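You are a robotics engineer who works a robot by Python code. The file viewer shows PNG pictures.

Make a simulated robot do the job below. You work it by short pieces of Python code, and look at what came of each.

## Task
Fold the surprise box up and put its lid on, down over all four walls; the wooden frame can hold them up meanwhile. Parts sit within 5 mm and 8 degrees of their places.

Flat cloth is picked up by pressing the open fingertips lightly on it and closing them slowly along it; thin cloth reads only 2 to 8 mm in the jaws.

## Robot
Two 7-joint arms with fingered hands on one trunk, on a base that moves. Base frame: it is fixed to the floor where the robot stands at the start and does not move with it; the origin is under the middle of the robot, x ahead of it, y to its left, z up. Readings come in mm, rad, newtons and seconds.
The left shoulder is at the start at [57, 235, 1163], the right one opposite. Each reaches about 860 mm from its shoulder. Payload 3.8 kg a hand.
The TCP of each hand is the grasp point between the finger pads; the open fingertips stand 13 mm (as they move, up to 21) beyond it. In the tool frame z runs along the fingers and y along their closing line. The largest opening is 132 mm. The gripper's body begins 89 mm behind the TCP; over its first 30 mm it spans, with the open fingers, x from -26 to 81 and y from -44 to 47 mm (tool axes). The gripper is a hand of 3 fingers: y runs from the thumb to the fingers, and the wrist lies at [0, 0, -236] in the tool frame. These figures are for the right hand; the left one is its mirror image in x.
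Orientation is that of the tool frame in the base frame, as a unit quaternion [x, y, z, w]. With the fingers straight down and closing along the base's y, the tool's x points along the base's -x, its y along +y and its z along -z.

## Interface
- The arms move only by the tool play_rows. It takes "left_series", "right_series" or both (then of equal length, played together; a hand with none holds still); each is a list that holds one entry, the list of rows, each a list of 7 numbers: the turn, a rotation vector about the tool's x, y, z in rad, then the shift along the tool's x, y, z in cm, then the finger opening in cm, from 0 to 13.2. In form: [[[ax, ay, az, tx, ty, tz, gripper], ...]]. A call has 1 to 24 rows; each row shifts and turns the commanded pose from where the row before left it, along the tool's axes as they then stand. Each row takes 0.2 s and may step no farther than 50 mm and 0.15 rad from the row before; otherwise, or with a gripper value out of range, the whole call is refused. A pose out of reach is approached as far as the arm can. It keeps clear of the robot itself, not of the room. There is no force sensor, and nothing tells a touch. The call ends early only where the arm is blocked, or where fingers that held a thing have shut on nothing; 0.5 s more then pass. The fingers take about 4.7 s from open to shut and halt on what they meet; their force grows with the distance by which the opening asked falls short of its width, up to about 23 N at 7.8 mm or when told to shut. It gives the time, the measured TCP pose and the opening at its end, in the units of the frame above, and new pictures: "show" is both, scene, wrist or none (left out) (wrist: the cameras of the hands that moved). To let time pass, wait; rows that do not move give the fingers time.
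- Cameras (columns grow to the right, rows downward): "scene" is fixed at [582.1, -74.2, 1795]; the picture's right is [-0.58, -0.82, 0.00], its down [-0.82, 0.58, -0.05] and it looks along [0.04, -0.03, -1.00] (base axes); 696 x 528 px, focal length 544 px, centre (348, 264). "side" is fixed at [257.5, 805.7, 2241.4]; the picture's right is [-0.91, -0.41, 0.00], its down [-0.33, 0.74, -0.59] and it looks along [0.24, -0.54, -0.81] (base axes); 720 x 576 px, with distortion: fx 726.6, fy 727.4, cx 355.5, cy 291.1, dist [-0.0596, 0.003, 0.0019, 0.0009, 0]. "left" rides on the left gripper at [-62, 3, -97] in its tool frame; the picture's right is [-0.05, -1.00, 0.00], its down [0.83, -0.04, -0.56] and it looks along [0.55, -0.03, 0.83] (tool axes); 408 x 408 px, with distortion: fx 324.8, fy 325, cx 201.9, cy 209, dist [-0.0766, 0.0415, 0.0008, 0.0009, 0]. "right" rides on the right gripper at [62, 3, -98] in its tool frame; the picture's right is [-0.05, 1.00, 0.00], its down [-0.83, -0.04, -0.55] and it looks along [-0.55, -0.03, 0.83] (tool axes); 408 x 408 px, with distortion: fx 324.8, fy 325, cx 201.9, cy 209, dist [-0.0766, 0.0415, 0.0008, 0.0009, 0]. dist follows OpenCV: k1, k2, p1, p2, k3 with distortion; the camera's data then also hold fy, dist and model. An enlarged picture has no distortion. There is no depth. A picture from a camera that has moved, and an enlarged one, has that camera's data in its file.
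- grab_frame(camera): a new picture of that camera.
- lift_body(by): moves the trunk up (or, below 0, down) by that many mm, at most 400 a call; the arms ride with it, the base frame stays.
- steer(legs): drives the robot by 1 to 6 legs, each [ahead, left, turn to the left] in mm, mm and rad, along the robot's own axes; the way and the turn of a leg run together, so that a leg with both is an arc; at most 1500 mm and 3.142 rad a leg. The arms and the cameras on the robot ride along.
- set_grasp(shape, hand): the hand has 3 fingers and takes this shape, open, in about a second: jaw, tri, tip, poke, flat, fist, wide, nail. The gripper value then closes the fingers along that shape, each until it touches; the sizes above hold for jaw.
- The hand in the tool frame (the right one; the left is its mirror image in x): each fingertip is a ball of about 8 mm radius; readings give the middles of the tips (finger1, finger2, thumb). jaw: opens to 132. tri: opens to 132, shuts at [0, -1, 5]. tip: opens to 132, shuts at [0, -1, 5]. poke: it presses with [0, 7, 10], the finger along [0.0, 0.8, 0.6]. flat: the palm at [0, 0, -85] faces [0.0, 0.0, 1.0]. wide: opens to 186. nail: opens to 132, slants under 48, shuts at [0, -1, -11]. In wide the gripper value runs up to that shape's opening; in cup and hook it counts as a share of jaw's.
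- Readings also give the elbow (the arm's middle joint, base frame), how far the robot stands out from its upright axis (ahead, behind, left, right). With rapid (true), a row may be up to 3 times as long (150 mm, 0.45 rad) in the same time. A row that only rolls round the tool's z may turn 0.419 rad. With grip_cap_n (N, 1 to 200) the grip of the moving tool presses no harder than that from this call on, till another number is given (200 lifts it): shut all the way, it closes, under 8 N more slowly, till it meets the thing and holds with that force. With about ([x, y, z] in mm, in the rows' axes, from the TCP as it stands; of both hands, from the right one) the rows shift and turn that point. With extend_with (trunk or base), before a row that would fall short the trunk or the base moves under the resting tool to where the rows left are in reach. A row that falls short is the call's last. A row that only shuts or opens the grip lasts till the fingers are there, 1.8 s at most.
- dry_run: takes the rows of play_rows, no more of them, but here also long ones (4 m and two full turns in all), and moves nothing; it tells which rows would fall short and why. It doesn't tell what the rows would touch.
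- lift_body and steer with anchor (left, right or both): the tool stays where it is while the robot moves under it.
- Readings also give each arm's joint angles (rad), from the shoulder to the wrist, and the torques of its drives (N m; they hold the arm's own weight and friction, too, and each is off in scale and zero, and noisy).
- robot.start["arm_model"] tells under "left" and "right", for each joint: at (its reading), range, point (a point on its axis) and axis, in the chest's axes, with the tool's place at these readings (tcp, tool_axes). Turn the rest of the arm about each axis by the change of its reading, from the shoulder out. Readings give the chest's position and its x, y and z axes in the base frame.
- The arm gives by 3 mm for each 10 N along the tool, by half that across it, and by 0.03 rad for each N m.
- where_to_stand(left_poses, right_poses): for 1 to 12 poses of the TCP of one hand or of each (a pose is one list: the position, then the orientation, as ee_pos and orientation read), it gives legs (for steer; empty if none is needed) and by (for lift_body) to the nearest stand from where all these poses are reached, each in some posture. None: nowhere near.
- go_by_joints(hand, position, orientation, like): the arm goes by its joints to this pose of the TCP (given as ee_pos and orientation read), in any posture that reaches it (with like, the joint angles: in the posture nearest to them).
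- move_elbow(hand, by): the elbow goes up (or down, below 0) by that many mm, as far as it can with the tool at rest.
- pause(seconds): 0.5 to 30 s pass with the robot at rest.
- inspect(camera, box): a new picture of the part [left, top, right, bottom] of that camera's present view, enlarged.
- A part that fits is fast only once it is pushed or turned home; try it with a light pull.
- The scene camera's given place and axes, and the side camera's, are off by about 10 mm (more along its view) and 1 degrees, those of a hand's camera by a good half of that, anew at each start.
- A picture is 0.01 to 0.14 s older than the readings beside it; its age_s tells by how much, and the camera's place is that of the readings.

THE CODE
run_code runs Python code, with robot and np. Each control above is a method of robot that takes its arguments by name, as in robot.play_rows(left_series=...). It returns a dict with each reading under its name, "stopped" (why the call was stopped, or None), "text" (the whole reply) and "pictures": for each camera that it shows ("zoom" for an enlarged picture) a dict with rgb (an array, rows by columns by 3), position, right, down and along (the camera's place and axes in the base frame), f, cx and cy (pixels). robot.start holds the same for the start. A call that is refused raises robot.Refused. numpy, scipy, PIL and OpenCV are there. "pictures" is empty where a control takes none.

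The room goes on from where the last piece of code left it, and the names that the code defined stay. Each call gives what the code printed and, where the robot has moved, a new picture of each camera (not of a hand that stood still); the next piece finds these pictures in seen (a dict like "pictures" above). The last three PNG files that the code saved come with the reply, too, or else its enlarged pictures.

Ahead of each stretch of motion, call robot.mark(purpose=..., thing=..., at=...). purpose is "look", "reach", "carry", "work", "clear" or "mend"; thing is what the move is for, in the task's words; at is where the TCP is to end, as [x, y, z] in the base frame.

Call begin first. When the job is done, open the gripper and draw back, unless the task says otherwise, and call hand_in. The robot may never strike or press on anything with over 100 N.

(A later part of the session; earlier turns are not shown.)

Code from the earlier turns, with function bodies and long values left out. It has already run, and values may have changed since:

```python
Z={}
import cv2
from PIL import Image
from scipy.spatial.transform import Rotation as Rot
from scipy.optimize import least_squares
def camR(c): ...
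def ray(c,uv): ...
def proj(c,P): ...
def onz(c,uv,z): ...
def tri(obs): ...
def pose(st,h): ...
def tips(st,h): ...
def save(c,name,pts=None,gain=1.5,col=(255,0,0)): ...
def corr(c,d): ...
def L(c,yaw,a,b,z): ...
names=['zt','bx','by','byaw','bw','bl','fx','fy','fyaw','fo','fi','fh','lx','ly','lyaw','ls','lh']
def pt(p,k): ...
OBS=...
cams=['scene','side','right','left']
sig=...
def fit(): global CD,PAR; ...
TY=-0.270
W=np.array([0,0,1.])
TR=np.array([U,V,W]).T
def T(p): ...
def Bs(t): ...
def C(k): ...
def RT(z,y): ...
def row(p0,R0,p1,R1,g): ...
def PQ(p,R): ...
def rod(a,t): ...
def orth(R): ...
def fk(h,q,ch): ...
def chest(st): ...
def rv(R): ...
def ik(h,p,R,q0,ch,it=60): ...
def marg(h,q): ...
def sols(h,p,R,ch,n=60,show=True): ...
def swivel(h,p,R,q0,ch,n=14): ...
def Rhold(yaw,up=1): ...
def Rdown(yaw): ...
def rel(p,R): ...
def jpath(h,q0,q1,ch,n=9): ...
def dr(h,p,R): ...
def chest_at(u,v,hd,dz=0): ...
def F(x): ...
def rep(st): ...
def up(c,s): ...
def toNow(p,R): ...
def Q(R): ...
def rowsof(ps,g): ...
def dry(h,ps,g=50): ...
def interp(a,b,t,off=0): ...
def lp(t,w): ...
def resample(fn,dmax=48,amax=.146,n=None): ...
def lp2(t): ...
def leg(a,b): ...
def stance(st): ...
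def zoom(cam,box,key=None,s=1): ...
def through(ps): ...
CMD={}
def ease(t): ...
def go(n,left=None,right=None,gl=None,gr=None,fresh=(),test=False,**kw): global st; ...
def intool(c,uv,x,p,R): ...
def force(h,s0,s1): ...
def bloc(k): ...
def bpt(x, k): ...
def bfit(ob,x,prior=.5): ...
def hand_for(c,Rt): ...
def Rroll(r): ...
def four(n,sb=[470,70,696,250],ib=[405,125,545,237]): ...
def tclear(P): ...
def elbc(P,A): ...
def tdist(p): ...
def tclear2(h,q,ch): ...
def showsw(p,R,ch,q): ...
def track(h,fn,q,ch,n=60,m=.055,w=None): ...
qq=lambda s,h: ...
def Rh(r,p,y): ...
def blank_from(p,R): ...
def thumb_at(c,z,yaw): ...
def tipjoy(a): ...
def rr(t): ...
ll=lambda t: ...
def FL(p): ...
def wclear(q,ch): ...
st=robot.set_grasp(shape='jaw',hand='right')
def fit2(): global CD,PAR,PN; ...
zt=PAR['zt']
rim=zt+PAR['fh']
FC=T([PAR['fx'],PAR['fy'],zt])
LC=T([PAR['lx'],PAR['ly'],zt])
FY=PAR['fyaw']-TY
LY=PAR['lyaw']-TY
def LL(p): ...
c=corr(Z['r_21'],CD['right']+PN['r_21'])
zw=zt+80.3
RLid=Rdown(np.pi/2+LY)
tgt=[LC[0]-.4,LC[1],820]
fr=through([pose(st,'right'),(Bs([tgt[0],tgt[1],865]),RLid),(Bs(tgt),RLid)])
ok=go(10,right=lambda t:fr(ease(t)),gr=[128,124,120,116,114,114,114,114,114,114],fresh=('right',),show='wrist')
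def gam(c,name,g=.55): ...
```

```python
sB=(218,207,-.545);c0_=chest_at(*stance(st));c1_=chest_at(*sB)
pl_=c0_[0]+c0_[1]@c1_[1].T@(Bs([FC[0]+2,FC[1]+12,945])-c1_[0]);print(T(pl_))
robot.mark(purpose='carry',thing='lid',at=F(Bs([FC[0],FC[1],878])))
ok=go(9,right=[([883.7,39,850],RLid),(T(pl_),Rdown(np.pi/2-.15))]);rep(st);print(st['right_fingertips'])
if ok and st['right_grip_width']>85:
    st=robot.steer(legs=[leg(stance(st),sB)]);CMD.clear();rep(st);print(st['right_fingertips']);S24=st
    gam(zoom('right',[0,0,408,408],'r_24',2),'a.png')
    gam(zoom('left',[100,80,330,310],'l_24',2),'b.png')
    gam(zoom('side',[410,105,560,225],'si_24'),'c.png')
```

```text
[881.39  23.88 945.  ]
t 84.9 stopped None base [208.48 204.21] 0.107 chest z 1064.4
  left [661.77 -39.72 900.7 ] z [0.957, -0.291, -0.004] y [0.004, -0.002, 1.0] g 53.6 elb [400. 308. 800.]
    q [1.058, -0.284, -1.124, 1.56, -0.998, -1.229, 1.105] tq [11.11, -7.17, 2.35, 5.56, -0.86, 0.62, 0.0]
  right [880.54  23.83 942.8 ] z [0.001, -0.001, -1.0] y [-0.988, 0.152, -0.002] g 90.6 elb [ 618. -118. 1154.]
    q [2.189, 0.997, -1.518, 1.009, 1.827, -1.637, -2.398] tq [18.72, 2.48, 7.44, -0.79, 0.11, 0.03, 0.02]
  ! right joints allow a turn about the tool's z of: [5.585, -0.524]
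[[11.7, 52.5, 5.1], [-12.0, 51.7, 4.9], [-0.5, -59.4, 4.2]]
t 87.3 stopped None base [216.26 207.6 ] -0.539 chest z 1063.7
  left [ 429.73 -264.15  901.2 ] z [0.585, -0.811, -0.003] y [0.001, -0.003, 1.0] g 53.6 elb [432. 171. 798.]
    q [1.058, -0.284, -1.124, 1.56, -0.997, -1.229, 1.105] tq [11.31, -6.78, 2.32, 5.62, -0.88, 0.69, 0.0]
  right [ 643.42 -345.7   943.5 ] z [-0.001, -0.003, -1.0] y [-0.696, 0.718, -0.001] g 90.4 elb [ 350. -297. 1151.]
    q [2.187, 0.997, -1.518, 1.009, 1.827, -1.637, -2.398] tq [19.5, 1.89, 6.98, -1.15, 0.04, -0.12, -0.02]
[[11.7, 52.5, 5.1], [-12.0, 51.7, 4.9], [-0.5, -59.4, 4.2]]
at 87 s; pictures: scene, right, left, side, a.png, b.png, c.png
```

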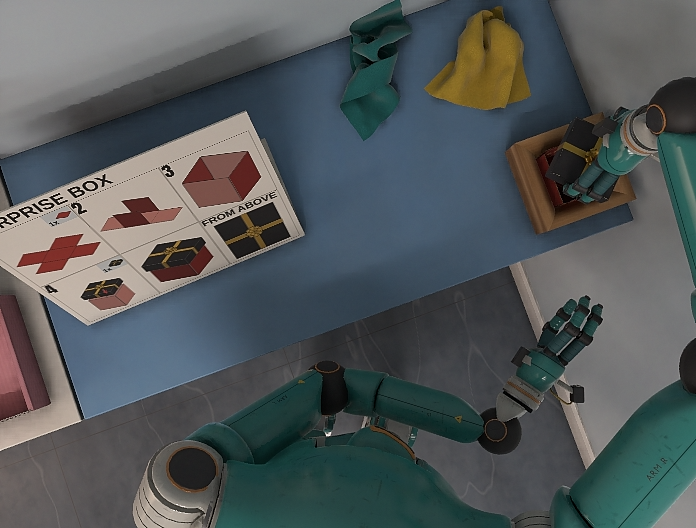

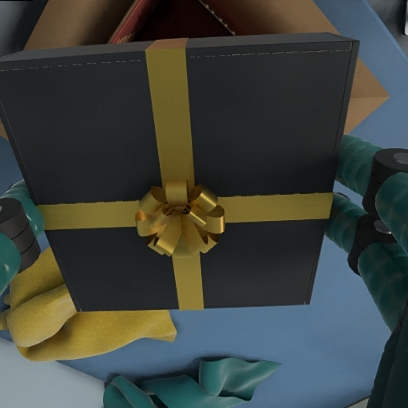

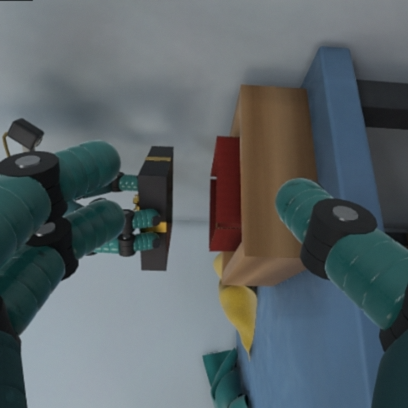

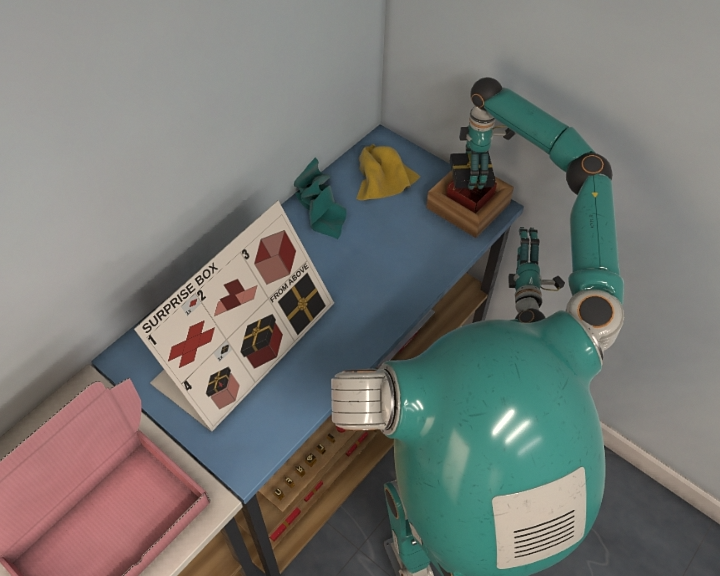

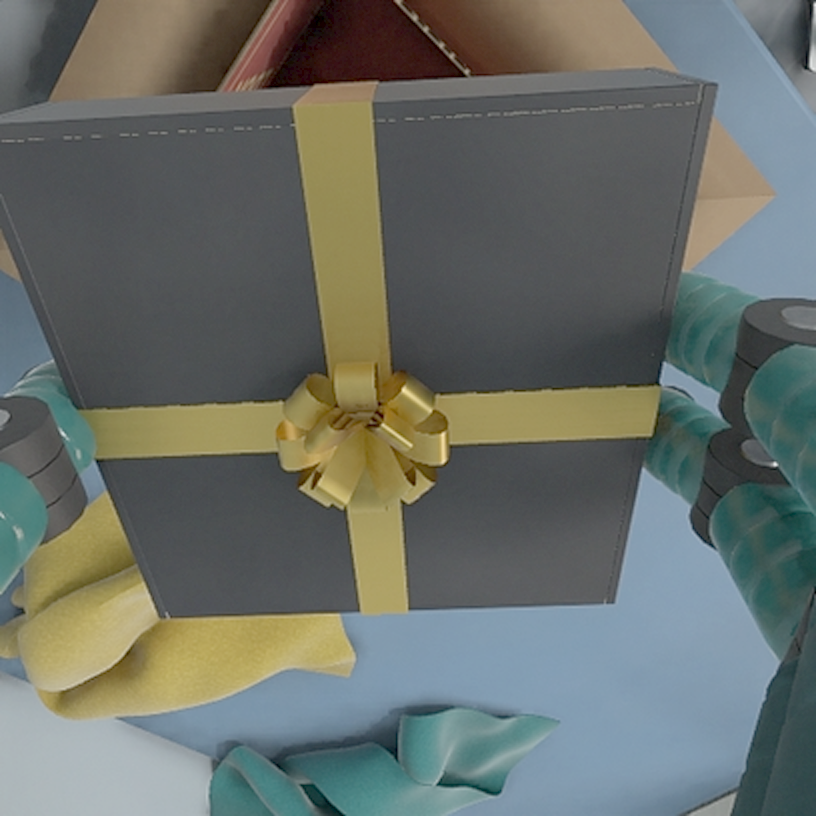

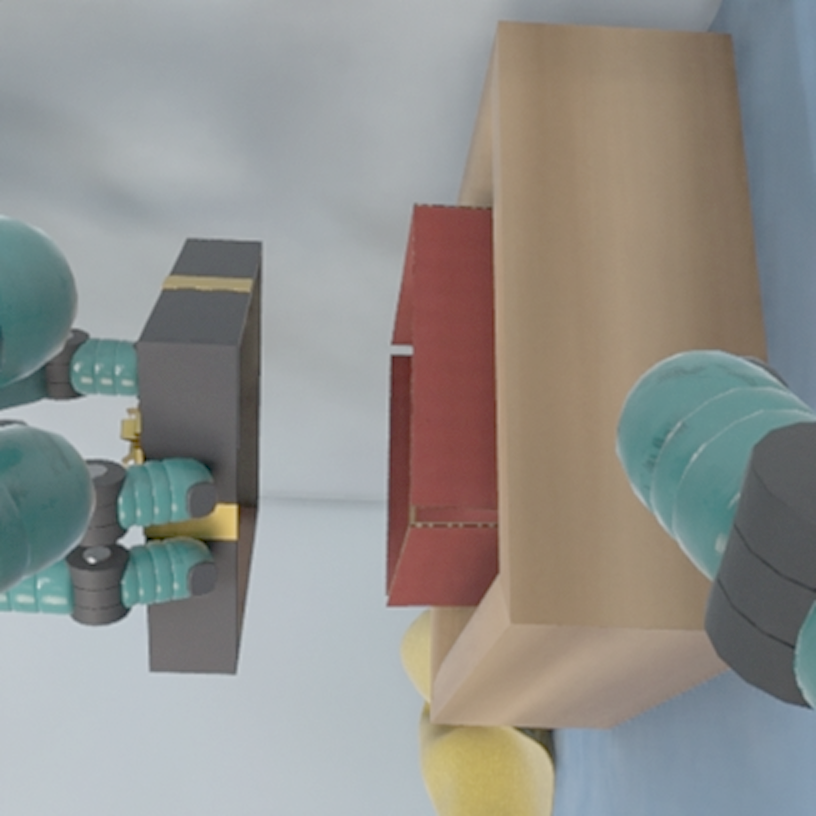

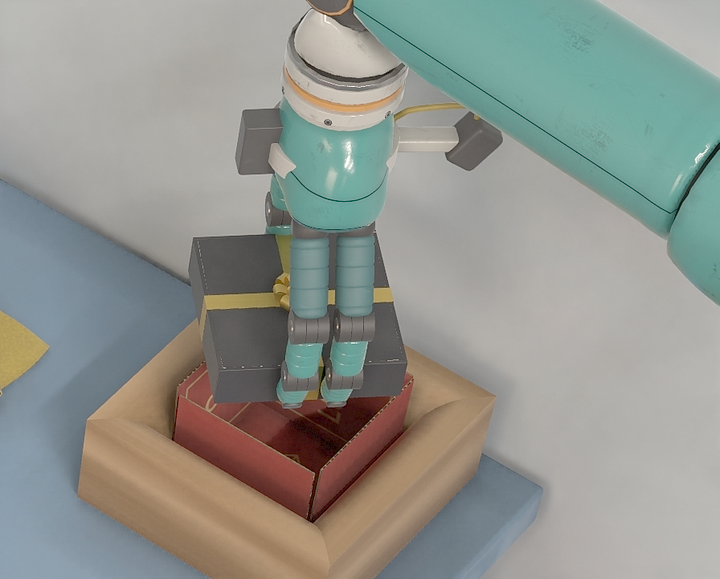

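```python
ls,lh=PAR['ls'],PAR['lh']
def lidfit(ob,x):
    cc={o[0]:(C(o[0]) if o[0] not in CC else CC[o[0]]) for o in ob}
    def res(y): return np.concatenate([(proj(cc[o[0]],Bs(y[:3]+Rot.from_rotvec(y[3:]).apply(np.array(o[1])*[ls,ls,lh])))[0]-o[2])/(o[3] if len(o)>3 else 1) for o in ob])
    s=least_squares(res,x);print('lid',s.x[:3]-FC,np.degrees(s.x[3:]),'\nres',s.fun.round(1));return s.x
CC={}
obr=[((-1,1,1),(718,84)),((-1,1,0),(652,68),2),((1,1,1),(614,603)),((1,-1,1),(160,618)),((-1,-1,0),(62,100),3),((-1,0,1),(333,102)),((1,0,1),(384,612))]
XL=lidfit([('r_24',)+o for o in obr],[643,-346,925,0,0,.78])
ob=[('l_24',(-1,-1,0),(262,241)),('l_24',(-1,-1,1),(187,238)),('l_24',(-1,1,0),(238,347)),('l_24',(-1,1,1),(137,342)),('l_24',(1,1,0),(236,673)),('l_24',(1,1,1),(149,670)),
('si_24',(1,-1,1),(193,238)),('si_24',(1,1,1),(218,370)),('si_24',(-1,1,1),(407,362)),('si_24',(1,1,0),(215,403)),('si_24',(-1,1,0),(401,396))]
XL2=lidfit(ob,XL)
print('check in r_24: frame',FL(onz(C('r_24'),(776,195),rim)),'JOY outer',FL(onz(C('r_24'),(402,0),zw)),FL(onz(C('r_24'),(472,73),zw)),'LUCK outer',FL(onz(C('r_24'),(276,0),zw)),FL(onz(C('r_24'),(216,90),zw)))
pr,Rr=pose(st,'right');Rb=TR@Rot.from_rotvec(XL[3:]).as_matrix();HL=(Rb.T@(pr-Bs(XL[:3])),Rb.T@Rr);print(HL[0],np.degrees(rv(HL[1]@np.diag([-1,1,-1]))))
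def lid_hand(du,dv,h,al,yaw=0):
    Rb=TR@rod(W,FY+yaw)@rod(np.array([-1,1,0])/2**.5,np.radians(al));return T(Bs([FC[0]+du,FC[1]+dv,zw+h])+Rb@HL[0]),Rb@HL[1]
if np.linalg.norm(XL[:3]-XL2[:3])<3:
    robot.mark(purpose='carry',thing='lid',at=F(Bs(lid_hand(0,0,-22,0)[0])))
    go(9,right=[lid_hand(5.5,5.5,14.5,8)]);rep(st);print(st['right_fingertips']);S25=st
    def lidviews(n):
        r=zoom('right',[0,0,408,408],f'r_{n}',2);l=zoom('left',[150,120,290,260],f'l_{n}',2)
        gam(l,'a.png');gam(zoom('side',[420,135,530,231],f'si_{n}'),'b.png')
        s=zoom('scene',[490,100,660,235],f'sc_{n}');im=np.zeros((816,816+696,3),np.uint8);im[:,:816]=r['rgb'];im[:s['rgb'].shape[0],816:]=s['rgb'];gam({'rgb':im},'c.png')
    lidviews(25)
```

```text
lid [  4.56  10.19 124.89] [ 0.38 -0.41 43.7 ] 
res [-1.2 -1.2  1.4  0.5  0.7  1.3 -0.9 -0.8 -3.2  0.6  1.4  1.2  0.3 -1.2]
lid [  4.22   9.91 123.92] [-0.16  0.09 43.44] 
res [-0.1 -0.5  0.3 -1.1 -1.7 -1.8  0.7 -1.2 -1.3  0.1  0.2  0.2 -0.9  0.1 -0.5  1.6 -1.2  2.  -2.8  0.9 -2.5  0.3]
check in r_24: frame [-79.22  80.87  61.65] JOY outer [-45.22 -25.35  80.3 ] [-45.28  -4.76  80.3 ] LUCK outer [-27.74 -45.33  80.3 ] [ -4.87 -45.85  80.3 ]
[-1.2   2.4  18.16] [-0.28  0.64  0.37]
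t 89.6 stopped None base [216.26 207.6 ] -0.539 chest z 1063.9
  left [ 429.48 -264.01  901.3 ] z [0.585, -0.811, -0.003] y [0.001, -0.003, 1.0] g 53.6 elb [434. 171. 800.]
    q [1.058, -0.284, -1.126, 1.56, -0.998, -1.229, 1.107] tq [11.43, -7.0, 2.2, 5.52, -0.9, 0.65, 0.0]
  right [ 646.27 -346.26  913.4 ] z [-0.111, -0.102, -0.989] y [-0.004, 0.995, -0.102] g 90.4 elb [ 381. -277. 1144.]
    q [2.187, 0.887, -1.616, 0.93, 1.777, -1.656, -1.625] tq [20.39, 2.94, 6.64, -0.97, 0.03, -0.13, -0.05]
  ! right joints allow a turn about the tool's z of: [4.712, -1.396]
[[11.7, 52.5, 5.1], [-12.0, 51.7, 4.9], [-0.5, -59.4, 4.2]]
at 90 s; pictures: scene, right, side, a.png, b.png, c.png
```

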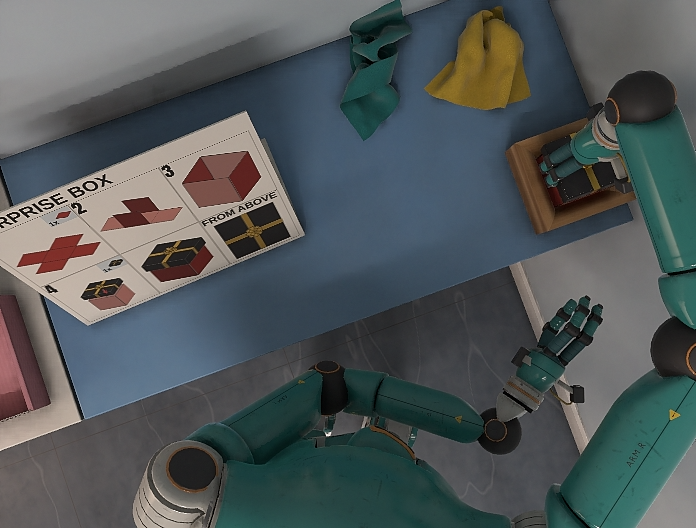

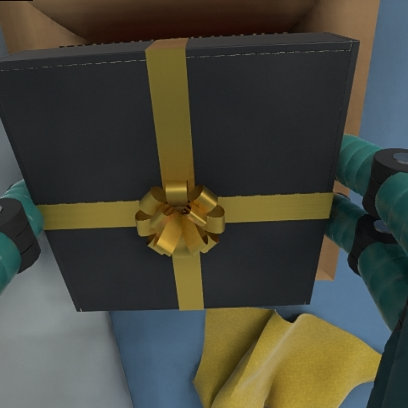

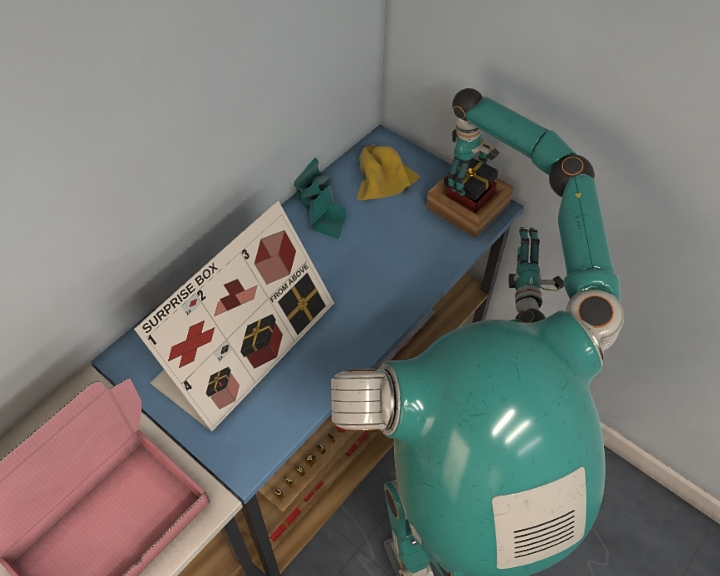

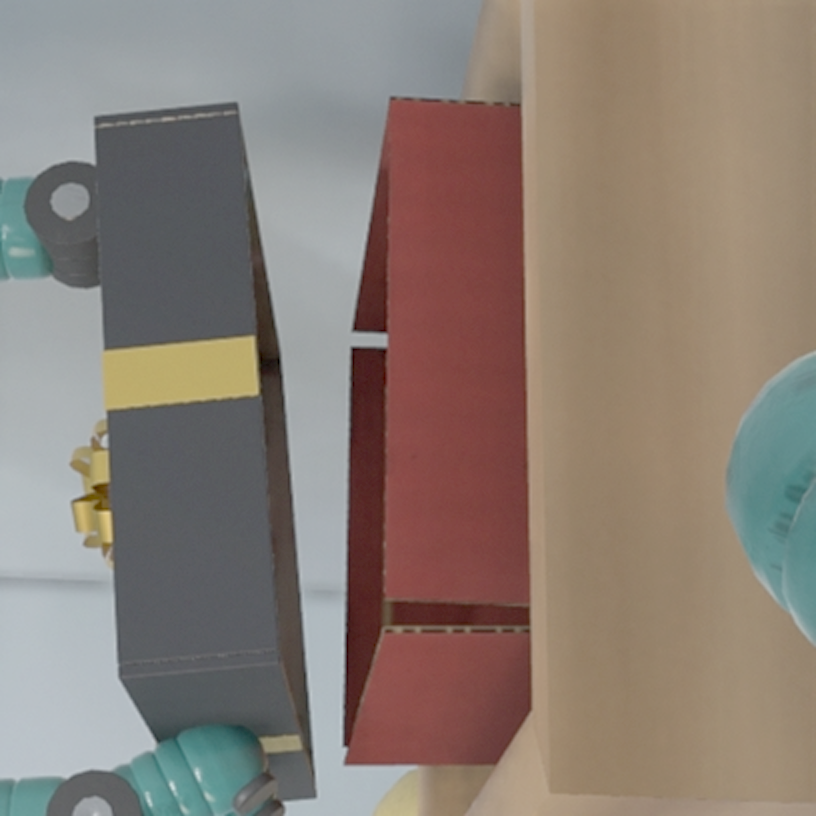

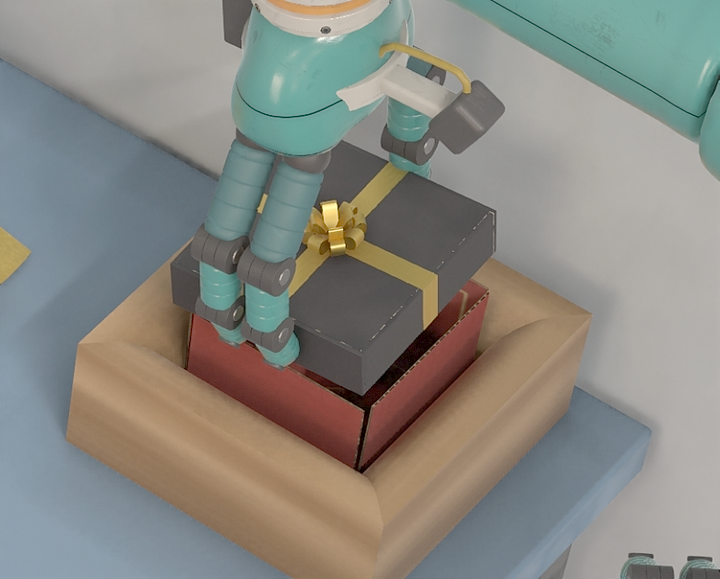

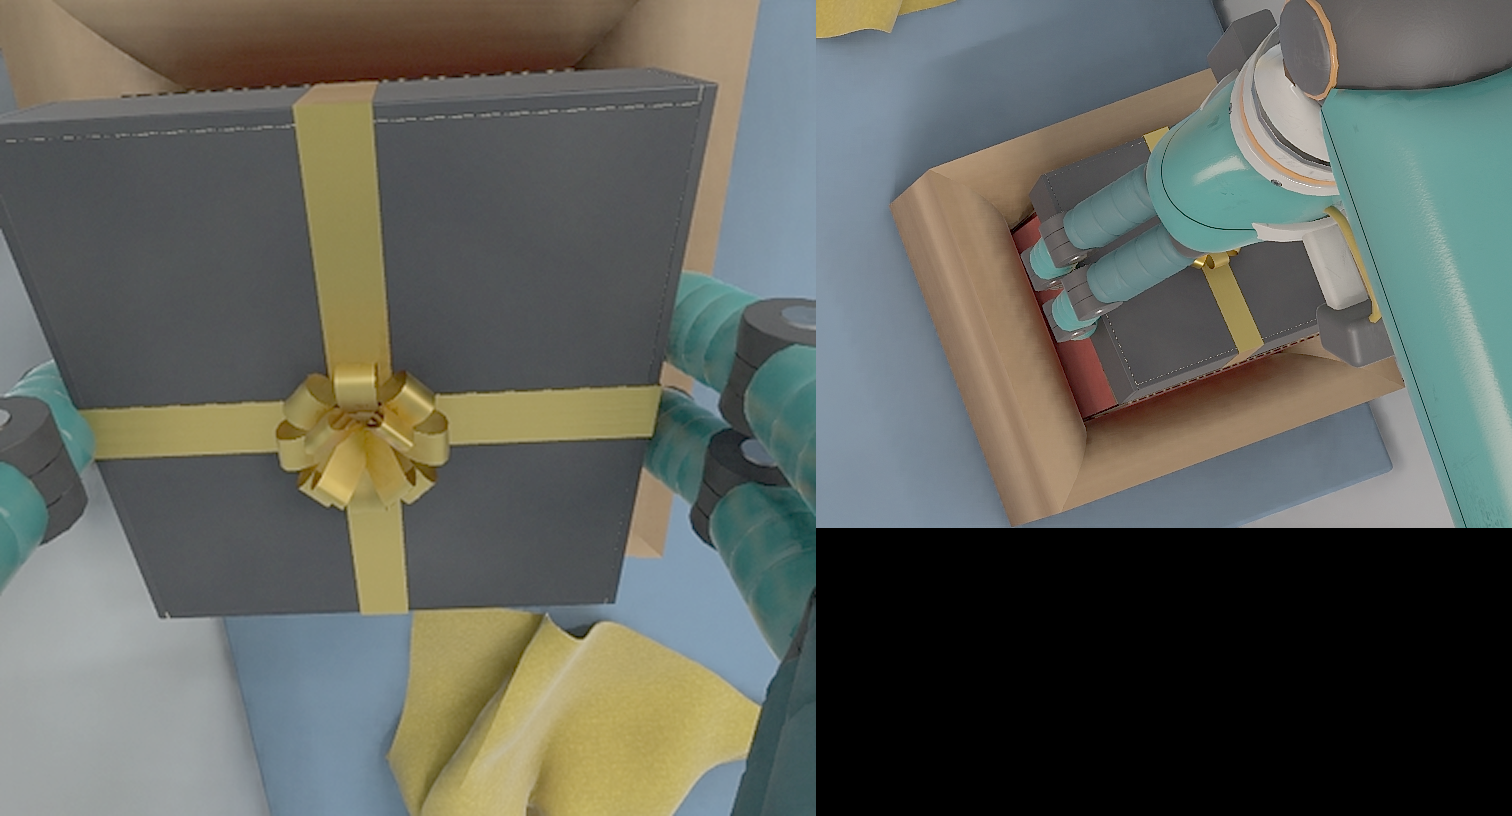

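```python
fo,fh=PAR['fo'],PAR['fh']
def FW(q): return Bs(FC+rod(W,FY)@np.array(q,float))
def relfit(n,lidob,boxob,x):
    ks=sorted({o[0] for o in lidob+boxob});base={k:C(f'{k}_{n}') for k in ks}
    def res(y):
        cc={k:corr(base[k],y[6+6*i:12+6*i]) for i,k in enumerate(ks)};r=[]
        for o in lidob: r+=list((proj(cc[o[0]],FW(y[:3]+Rot.from_rotvec(y[3:6]).apply(np.array(o[1])*[ls,ls,lh])))[0]-o[2])/(o[3] if len(o)>3 else 1))
        for o in boxob: r+=list((proj(cc[o[0]],FW(o[1]))[0]-o[2])/(o[3] if len(o)>3 else 1))
        return np.r_[r,(y[6:].reshape(-1,6)/[1.5,1.5,1.5,.004,.004,.004]).ravel()]
    s=least_squares(res,np.r_[x,np.zeros(6*len(ks))],x_scale='jac');sd=np.sqrt(np.diag(np.linalg.inv(s.jac.T@s.jac)))
    print('lid',s.x[:3]-[0,0,80.3],'±',sd[:3],'deg',np.degrees(s.x[3:6]),'±',np.degrees(sd[3:6]),'\nres',s.fun.round(1));return s.x[:6]
def lidpred(p,R):
    Rb=R@HL[1].T;return np.r_[FL(p-Rb@HL[0]),rv((TR@rod(W,FY)).T@Rb)]
lid_r=[('r',)+o[:2]+((o[2] if len(o)>2 else 1)*1.5,) for o in obr]
lidob=lid_r+[('l',(-1,-1,0),(237,102)),('l',(-1,-1,1),(94,116)),('l',(-1,1,0),(278,661)),('l',(-1,1,1),(119,677)),('l',(1,1,0),(316,797)),
('si',(-1,1,1),(361,355)),('si',(-1,1,0),(363,396)),('si',(-1,-1,1),(496,210)),('si',(-1,-1,0),(496,251)),('si',(1,1,1),(171,261)),('si',(1,1,0),(173,301))]
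box_l=[('l',(-46.3,-44.4,80.3),(391,99)),('l',(-46.3,43.4,80.3),(385,599)),('l',(-fo,fo,fh),(551,792),2)]
box_si=[('si',(fo,fo,fh),(78,344)),('si',(-fo,-fo,fh),(592,315)),('si',(-46.3,-44.4,80.3),(490,293)),('si',(-46.3,43.4,80.3),(371,409))]
boxob=box_l+box_si+[('l',(-44.4,48.3,80.3),(384,633)),('l',(43.4,48.4,80.3),(343,765)),('l',(48.3,-44.05,80.3),(351,347)),('l',(43.8,-45.3,80.3),(352,331)),
('r',(-46.3,-44.4,80.3),(120,95),2),('r',(-46.3,43.4,80.3),(575,68),2),('r',(fo,fo,fh),(662,558),1.5),('si',(-44.4,48.3,80.3),(362,411))]
X25=relfit(25,lidob,boxob,lidpred(*pose(st,'right')))
for nm,ps_ in [('meas',pose(st,'right')),('cmd',CMD['right'])]:
    x=lidpred(*ps_);print(nm,x[:3]-[0,0,80.3],np.degrees(x[3:]))
```

```text
lid [ 3.6   4.77 15.41] ± [0.18 0.12 0.12] deg [-5.86  6.4  -0.1 ] ± [0.11 0.13 0.1 ] 
res [-0.2 -0.8  1.  -0.   0.4  0.3 -0.7  0.  -2.9  0.4  0.2  1.2  0.3 -0.8 -0.6 -1.1  0.8 -0.7  0.   1.3  0.2 -0.2 -0.3  0.   0.3  0.8 -1.1 -1.3  0.6
  0.5 -0.2 -0.8 -1.2  1.3 -0.6  0.3 -0.2  0.9  0.1 -1.3 -0.2  1.  -0.3 -1.   0.9  0.2 -0.5  0.3  1.8 -1.4 -0.4 -0.6  1.  -0.6 -0.5  0.1  0.1  1.6
  1.4 -0.7 -0.2  0.4 -0.5 -0.4  0.4  0.9 -0.6 -1.2  0.3 -0.5 -0.3  0.7 -0.9 -0.6  0.1  0.8 -0.6  0.1 -0.1  0.1 -0.3 -0.1  0.1 -0.6]
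meas [ 4.16  6.23 14.78] [-5.6   5.71 -0.21]
cmd [ 5.48  5.52 14.5 ] [-5.66  5.66 -0.  ]
at 90 s; pictures: none, as the robot has not moved
```

```python
ERR=np.array([-1.9,-.7,.9]);ERRR=np.radians([-.2,.6,-.1])
def lid_hand(du,dv,h,al):
    Rb=TR@rod(W,FY)@Rot.from_rotvec(np.array([-1,1,0])/2**.5*np.radians(al)-ERRR).as_matrix()
    return T(FW(np.array([du,dv,80.3+h])-ERR)+Rb@HL[0]),Rb@HL[1]
def seq(l):
    def f(t): p,R=lid_hand(*l[int(round(t*len(l)))-1]);return Bs(p),R
    return f
l=[(4.6,5,13.5,8),(5,5,9.5,8),(5,5,5.5,8),(5,5,3.2,8),(4,4,2.8,8),(2.3,2.3,2.8,8),(.6,.6,2.8,8),(-.7,-.7,2.8,8),(-1.6,-1.6,2.8,8)]
robot.mark(purpose='carry',thing='lid',at=F(Bs(lid_hand(0,0,-22,0)[0])))
go(len(l),right=seq(l));rep(st);print(st['right_fingertips'],force('right',S25,st));S26=st
lidviews(26)
```

```text
t 91.8 stopped None base [216.26 207.6 ] -0.539 chest z 1063.9
  left [ 429.58 -263.98  901.3 ] z [0.585, -0.811, -0.003] y [0.001, -0.003, 1.0] g 53.6 elb [434. 173. 800.]
    q [1.058, -0.284, -1.126, 1.56, -0.998, -1.229, 1.107] tq [11.25, -6.98, 1.99, 5.46, -0.89, 0.65, 0.02]
  right [ 641.48 -353.3   900.2 ] z [-0.1, -0.096, -0.99] y [-0.005, 0.995, -0.096] g 90.4 elb [ 370. -286. 1138.]
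    q [2.159, 0.92, -1.606, 0.97, 1.766, -1.625, -1.62] tq [20.08, 3.0, 6.8, -1.35, -0.03, -0.31, -0.04]
  ! right joints allow a turn about the tool's z of: [4.712, -1.396]
[[11.7, 52.5, 5.1], [-12.0, 51.7, 4.9], [-0.5, -59.4, 4.2]] [-0.01 -0.35 -0.25]
at 92 s; pictures: scene, right, side, a.png, b.png, c.png
```

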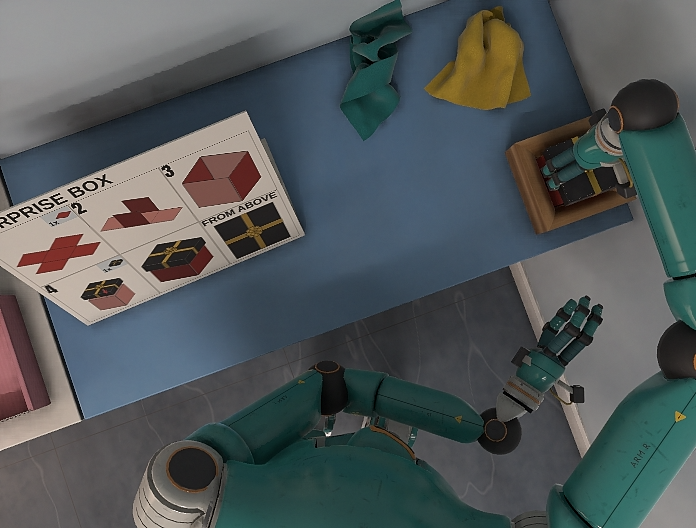

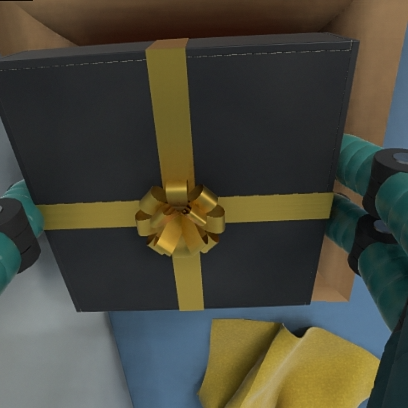

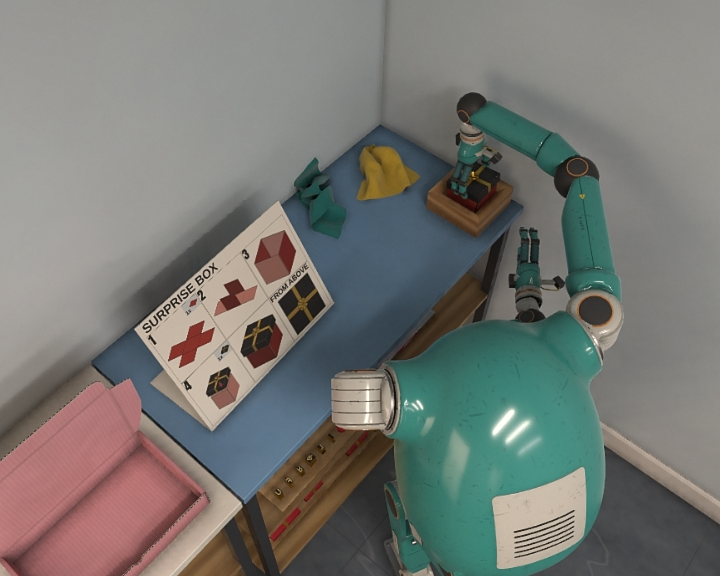

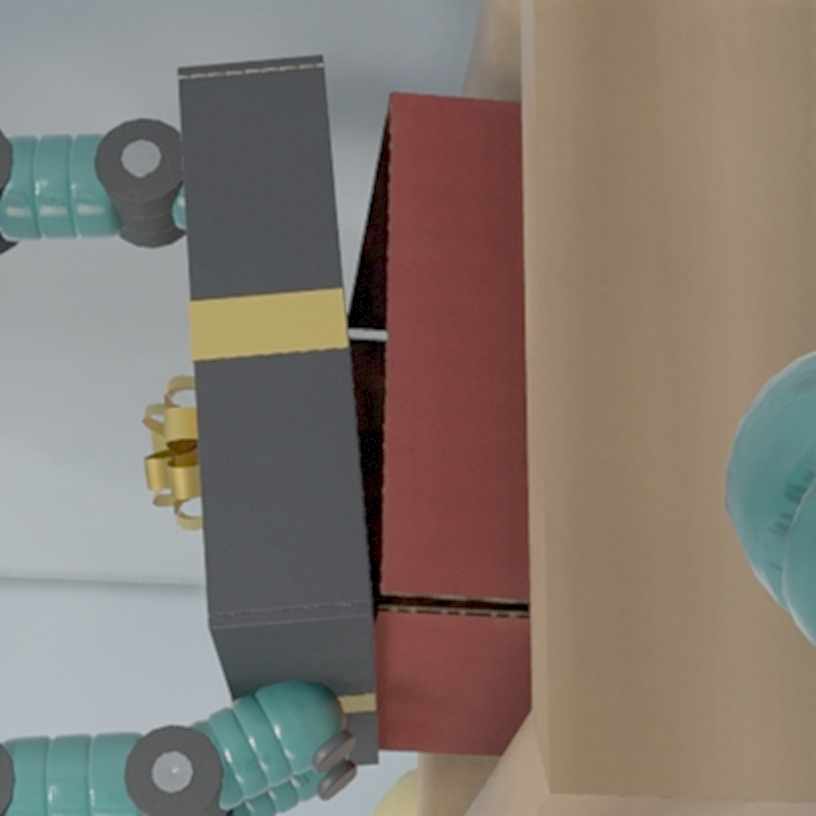

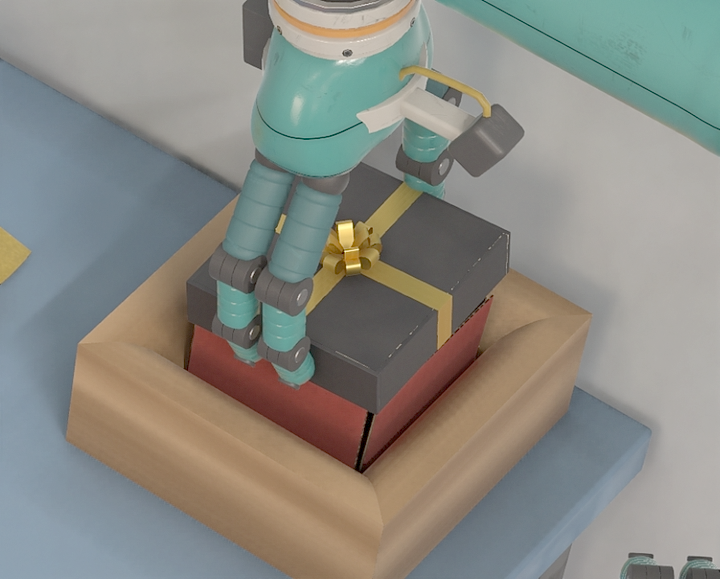

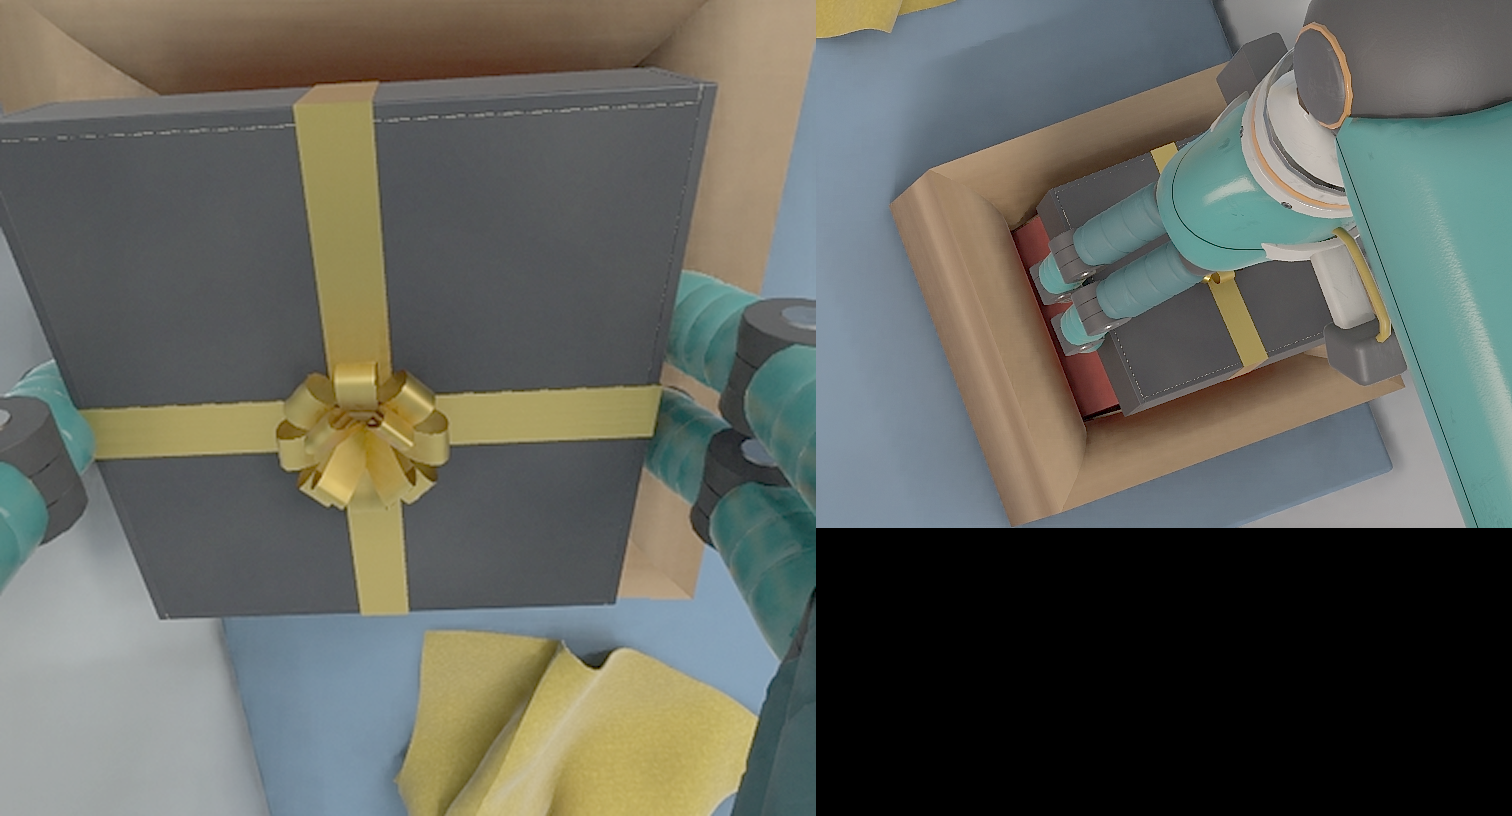

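```python
def camfix(k,n,ob):
    base=C(f'{k}_{n}')
    s=least_squares(lambda y:np.r_[np.concatenate([(proj(corr(base,y),FW(o[1]))[0]-o[2])/(o[3] if len(o)>3 else 1) for o in ob if o[0]==k]),y/[1.5,1.5,1.5,.004,.004,.004]],np.zeros(6),x_scale='jac')
    return corr(base,s.x)
allob=boxob+[(o[0],X25[:3]+Rot.from_rotvec(X25[3:]).apply(np.array(o[1])*[ls,ls,lh]),o[2]) for o in lidob]
CL=camfix('l',25,allob);CS=camfix('si',25,allob)
def FLq(p): return rod(W,-FY)@(T(p)-FC)
def lidfit2(ob,x):
    s=least_squares(lambda y:np.concatenate([proj(c,FW(y[:3]+Rot.from_rotvec(y[3:]).apply(np.array(k)*[ls,ls,lh])))[0]-uv for c,k,uv in ob]),x,x_scale='jac')
    print('lid',s.x[:3]-[0,0,80.3],np.degrees(s.x[3:]),s.fun.round(1));return s.x
X26=lidfit2([(CL,(-1,-1,0),(323,55)),(CL,(-1,-1,1),(178,67)),(CL,(-1,1,0),(375,615)),(CL,(-1,1,1),(210,628)),(CL,(1,1,0),(379,763)),(CS,(-1,1,1),(376,375)),(CS,(-1,1,0),(377,416)),(CS,(-1,-1,1),(511,230)),(CS,(-1,-1,0),(511,271)),(CS,(1,1,1),(187,280)),(CS,(1,1,0),(188,319))],X25)
for k in [(-1,-1),(-1,1),(1,-1),(1,1)]: print('inner corner',k,X26[:3]+Rot.from_rotvec(X26[3:]).apply([47.05*k[0],47.05*k[1],0]))
print('JOY right',FLq(tri([(CL,(392,93)),(CS,(494,296))])[0]),'before',FLq(tri([(CL,(391,99)),(CS,(490,293))])[0]))
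def on_u(c,uv,u):
    o,d=ray(c,uv);a=FLq(o);b=FLq(o+d)-a;return a+b*(u-a[0])/b[0]
print('JOY left',on_u(CL,(382,592),-47.6),'LUCK far end inner',on_u(CL,(352,327),44.0),'before',on_u(CL,(352,331),43.8))
print('frame in r',FLq(onz(C('r_26'),(694,599),rim)));x=lidpred(*pose(st,'right'));print(x[:3]-[0,0,80.3],np.degrees(x[3:]))
gam(zoom('left',[180,118,248,186],'l_26b',2),'a.png')
```

```text
lid [-1.72 -1.49  2.41] [-5.71  5.47 -0.05] [-1.1 -0.9  0.8  0.  -2.4 -0.4  1.9  0.2 -0.  -0.2  0.9  1.5 -0.5 -1.3  0.   2.1 -1.8  0.1 -0.9  0.6 -0.3 -0.2]
inner corner (-1, -1) [-48.37 -48.04  91.86]
inner corner (-1, 1) [-48.74  45.59  82.5 ]
inner corner (1, -1) [ 45.3  -48.57  82.91]
inner corner (1, 1) [44.94 45.06 73.56]
JOY right [-48.67 -44.25  80.34] before [-46.35 -44.63  80.3 ]
JOY left [-47.6   42.94  80.88] LUCK far end inner [ 44.   -46.73  80.33] before [ 43.8  -45.68  80.33]
frame in r [80.78 81.44 61.65]
[-0.4  -0.72  1.55] [-5.28  5.06 -0.1 ]
at 92 s; pictures: a.png
```

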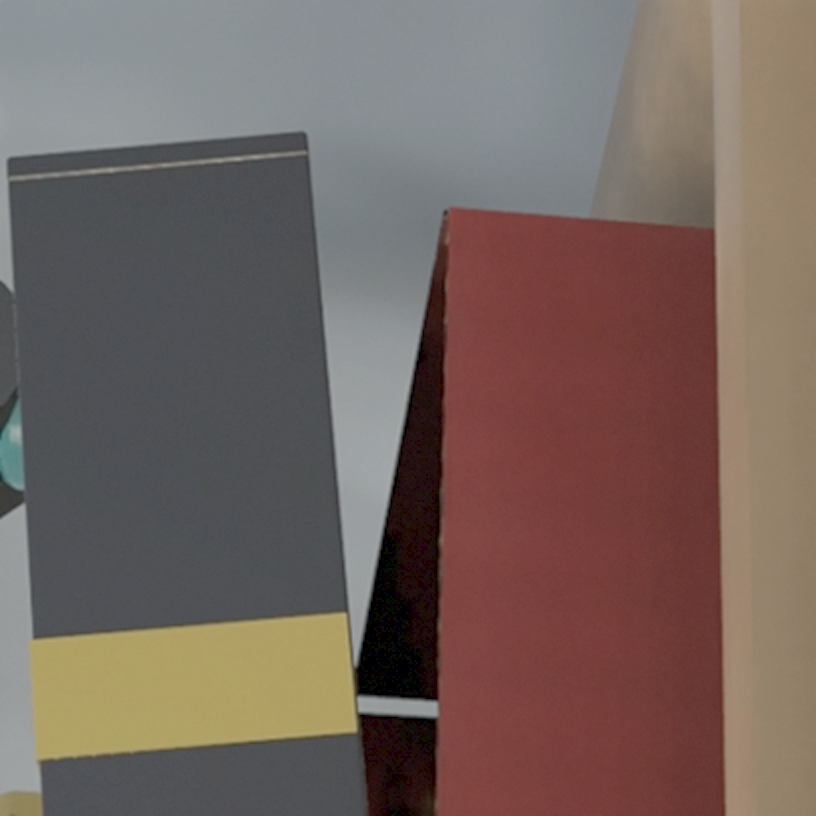

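```python
def crop(k,b,s):
    im=Z[k]['rgb'][b[1]:b[3],b[0]:b[2]];return cv2.resize((255*(im/255.)**.55).astype(np.uint8),None,fx=s,fy=s,interpolation=cv2.INTER_CUBIC)
Image.fromarray(np.vstack([np.hstack([crop(k,b,8) for k in ['si_25','si_26']]) for b in [(455,265,525,335),(335,390,405,460)]])).save('a.png')
Image.fromarray(np.vstack([np.hstack([crop(k,b,3) for k in ['l_25','l_26']]) for b in [(340,60,540,140),(340,570,540,650),(320,300,520,380),(330,720,530,800)]])).save('b.png')
```

```text
at 92 s; pictures: a.png, b.png
```

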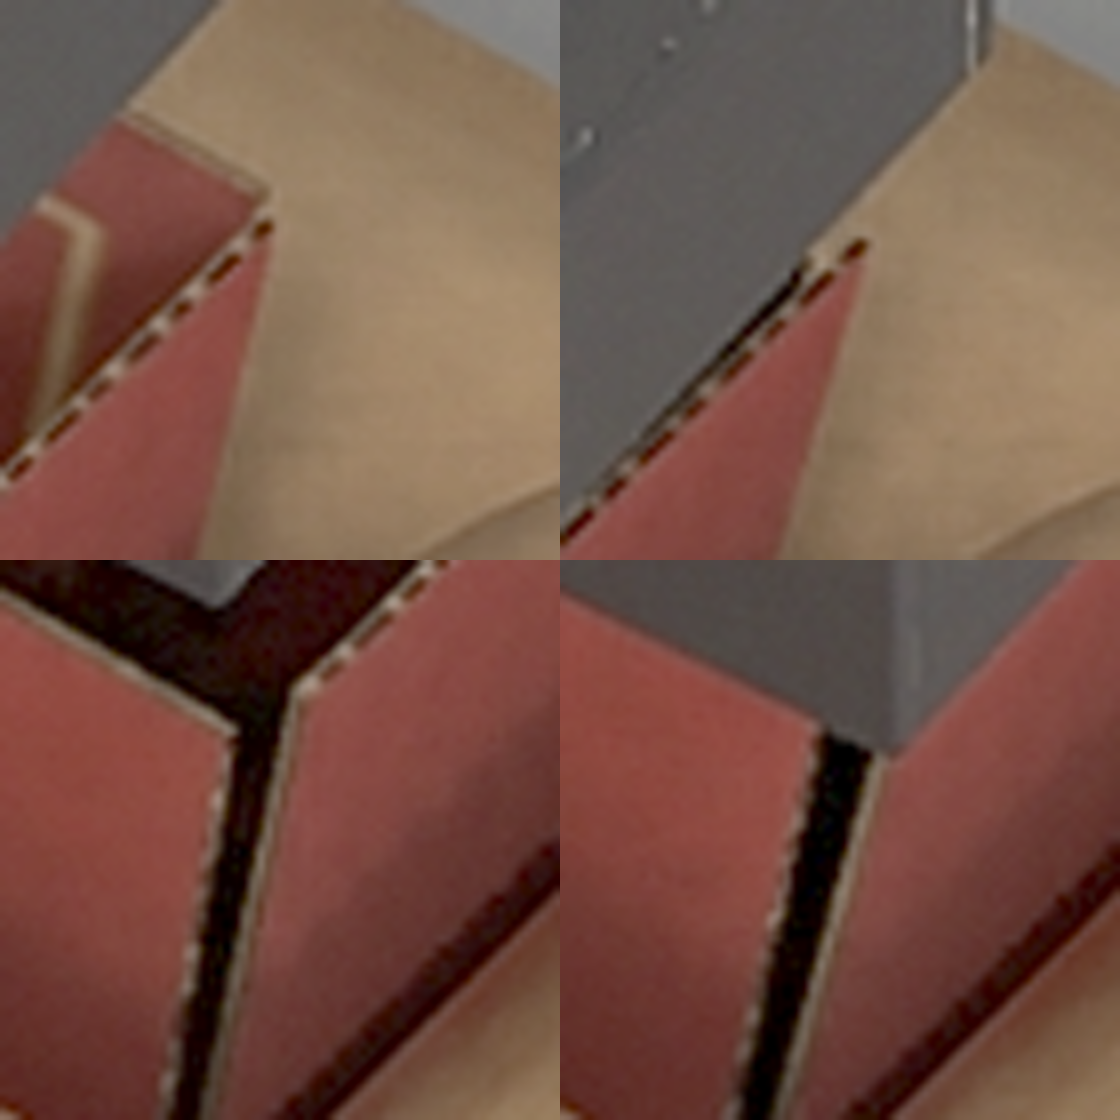

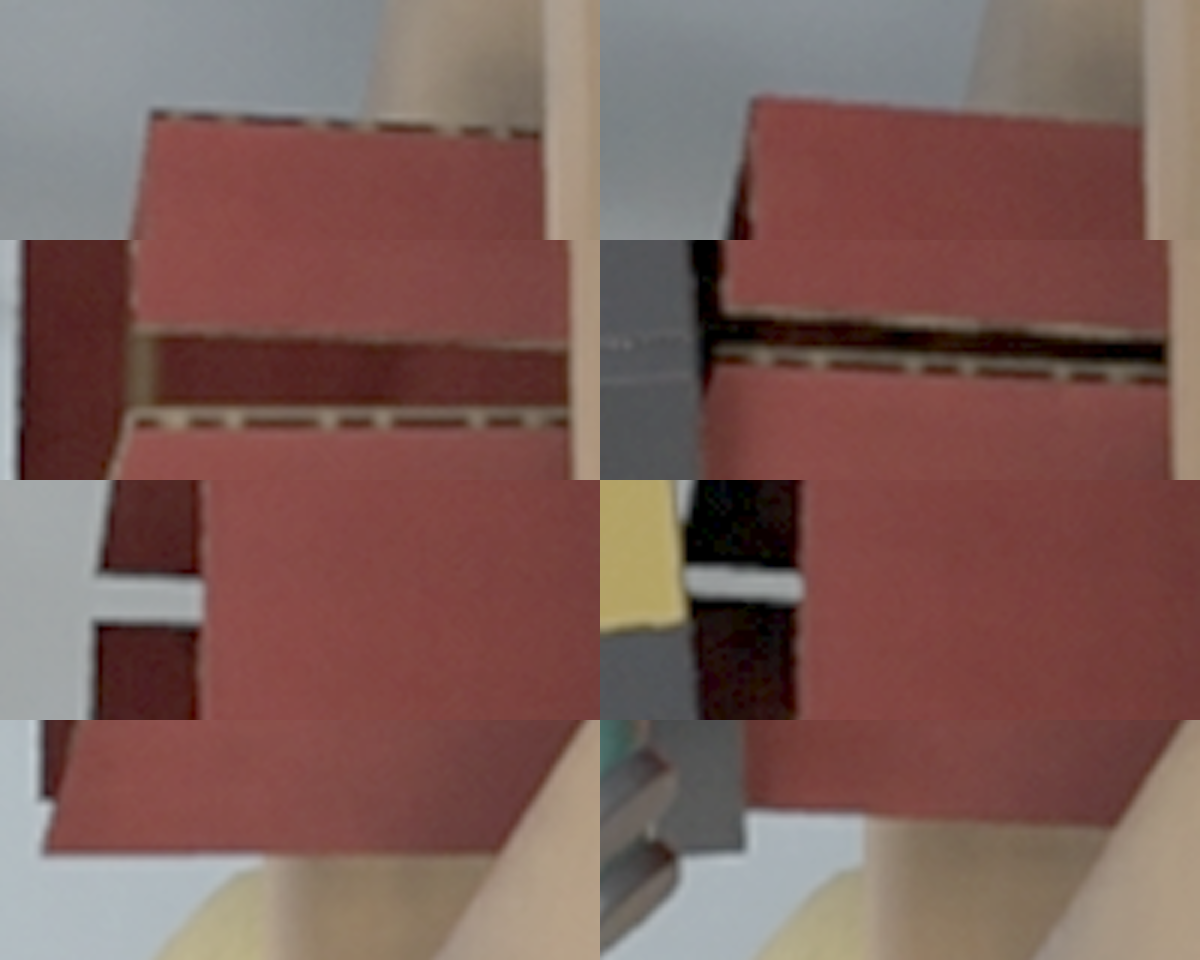

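```python
l=[(-2.2,-1.8,2.8,8),(-2.6,-2.0,2.3,7.7),(-2.6,-2.0,.9,6.5),(-2.6,-2.0,-.6,5.3),(-2.5,-2.0,-2,4.2)]
go(len(l),right=seq(l));rep(st);print(st['right_fingertips'],force('right',S26,st));S27=st
x=lidpred(*pose(st,'right'));print(x[:3]-[0,0,80.3],np.degrees(x[3:]))
lidviews(27)
```

```text
t 93.1 stopped None base [216.26 207.6 ] -0.539 chest z 1063.9
  left [ 429.29 -264.06  901.3 ] z [0.584, -0.812, -0.002] y [0.002, -0.001, 1.0] g 53.6 elb [434. 173. 800.]
    q [1.058, -0.284, -1.126, 1.56, -0.997, -1.229, 1.107] tq [11.2, -7.07, 2.15, 5.46, -0.95, 0.55, 0.03]
  right [ 639.62 -352.98  896.9 ] z [-0.052, -0.059, -0.997] y [0.001, 0.998, -0.06] g 90.4 elb [ 356. -295. 1134.]
    q [2.136, 0.965, -1.576, 1.014, 1.784, -1.583, -1.62] tq [18.92, 2.31, 7.06, -1.05, 0.02, -0.13, -0.02]
  ! right joints allow a turn about the tool's z of: [4.712, -1.396]
[[11.7, 52.5, 5.1], [-12.0, 51.7, 4.9], [-0.5, -59.4, 4.2]] [ 1.01  0.51 -2.16]
[-1.4   0.25 -1.89] [-3.15  2.34 -0.3 ]
at 93 s; pictures: scene, right, side, a.png, b.png, c.png
```

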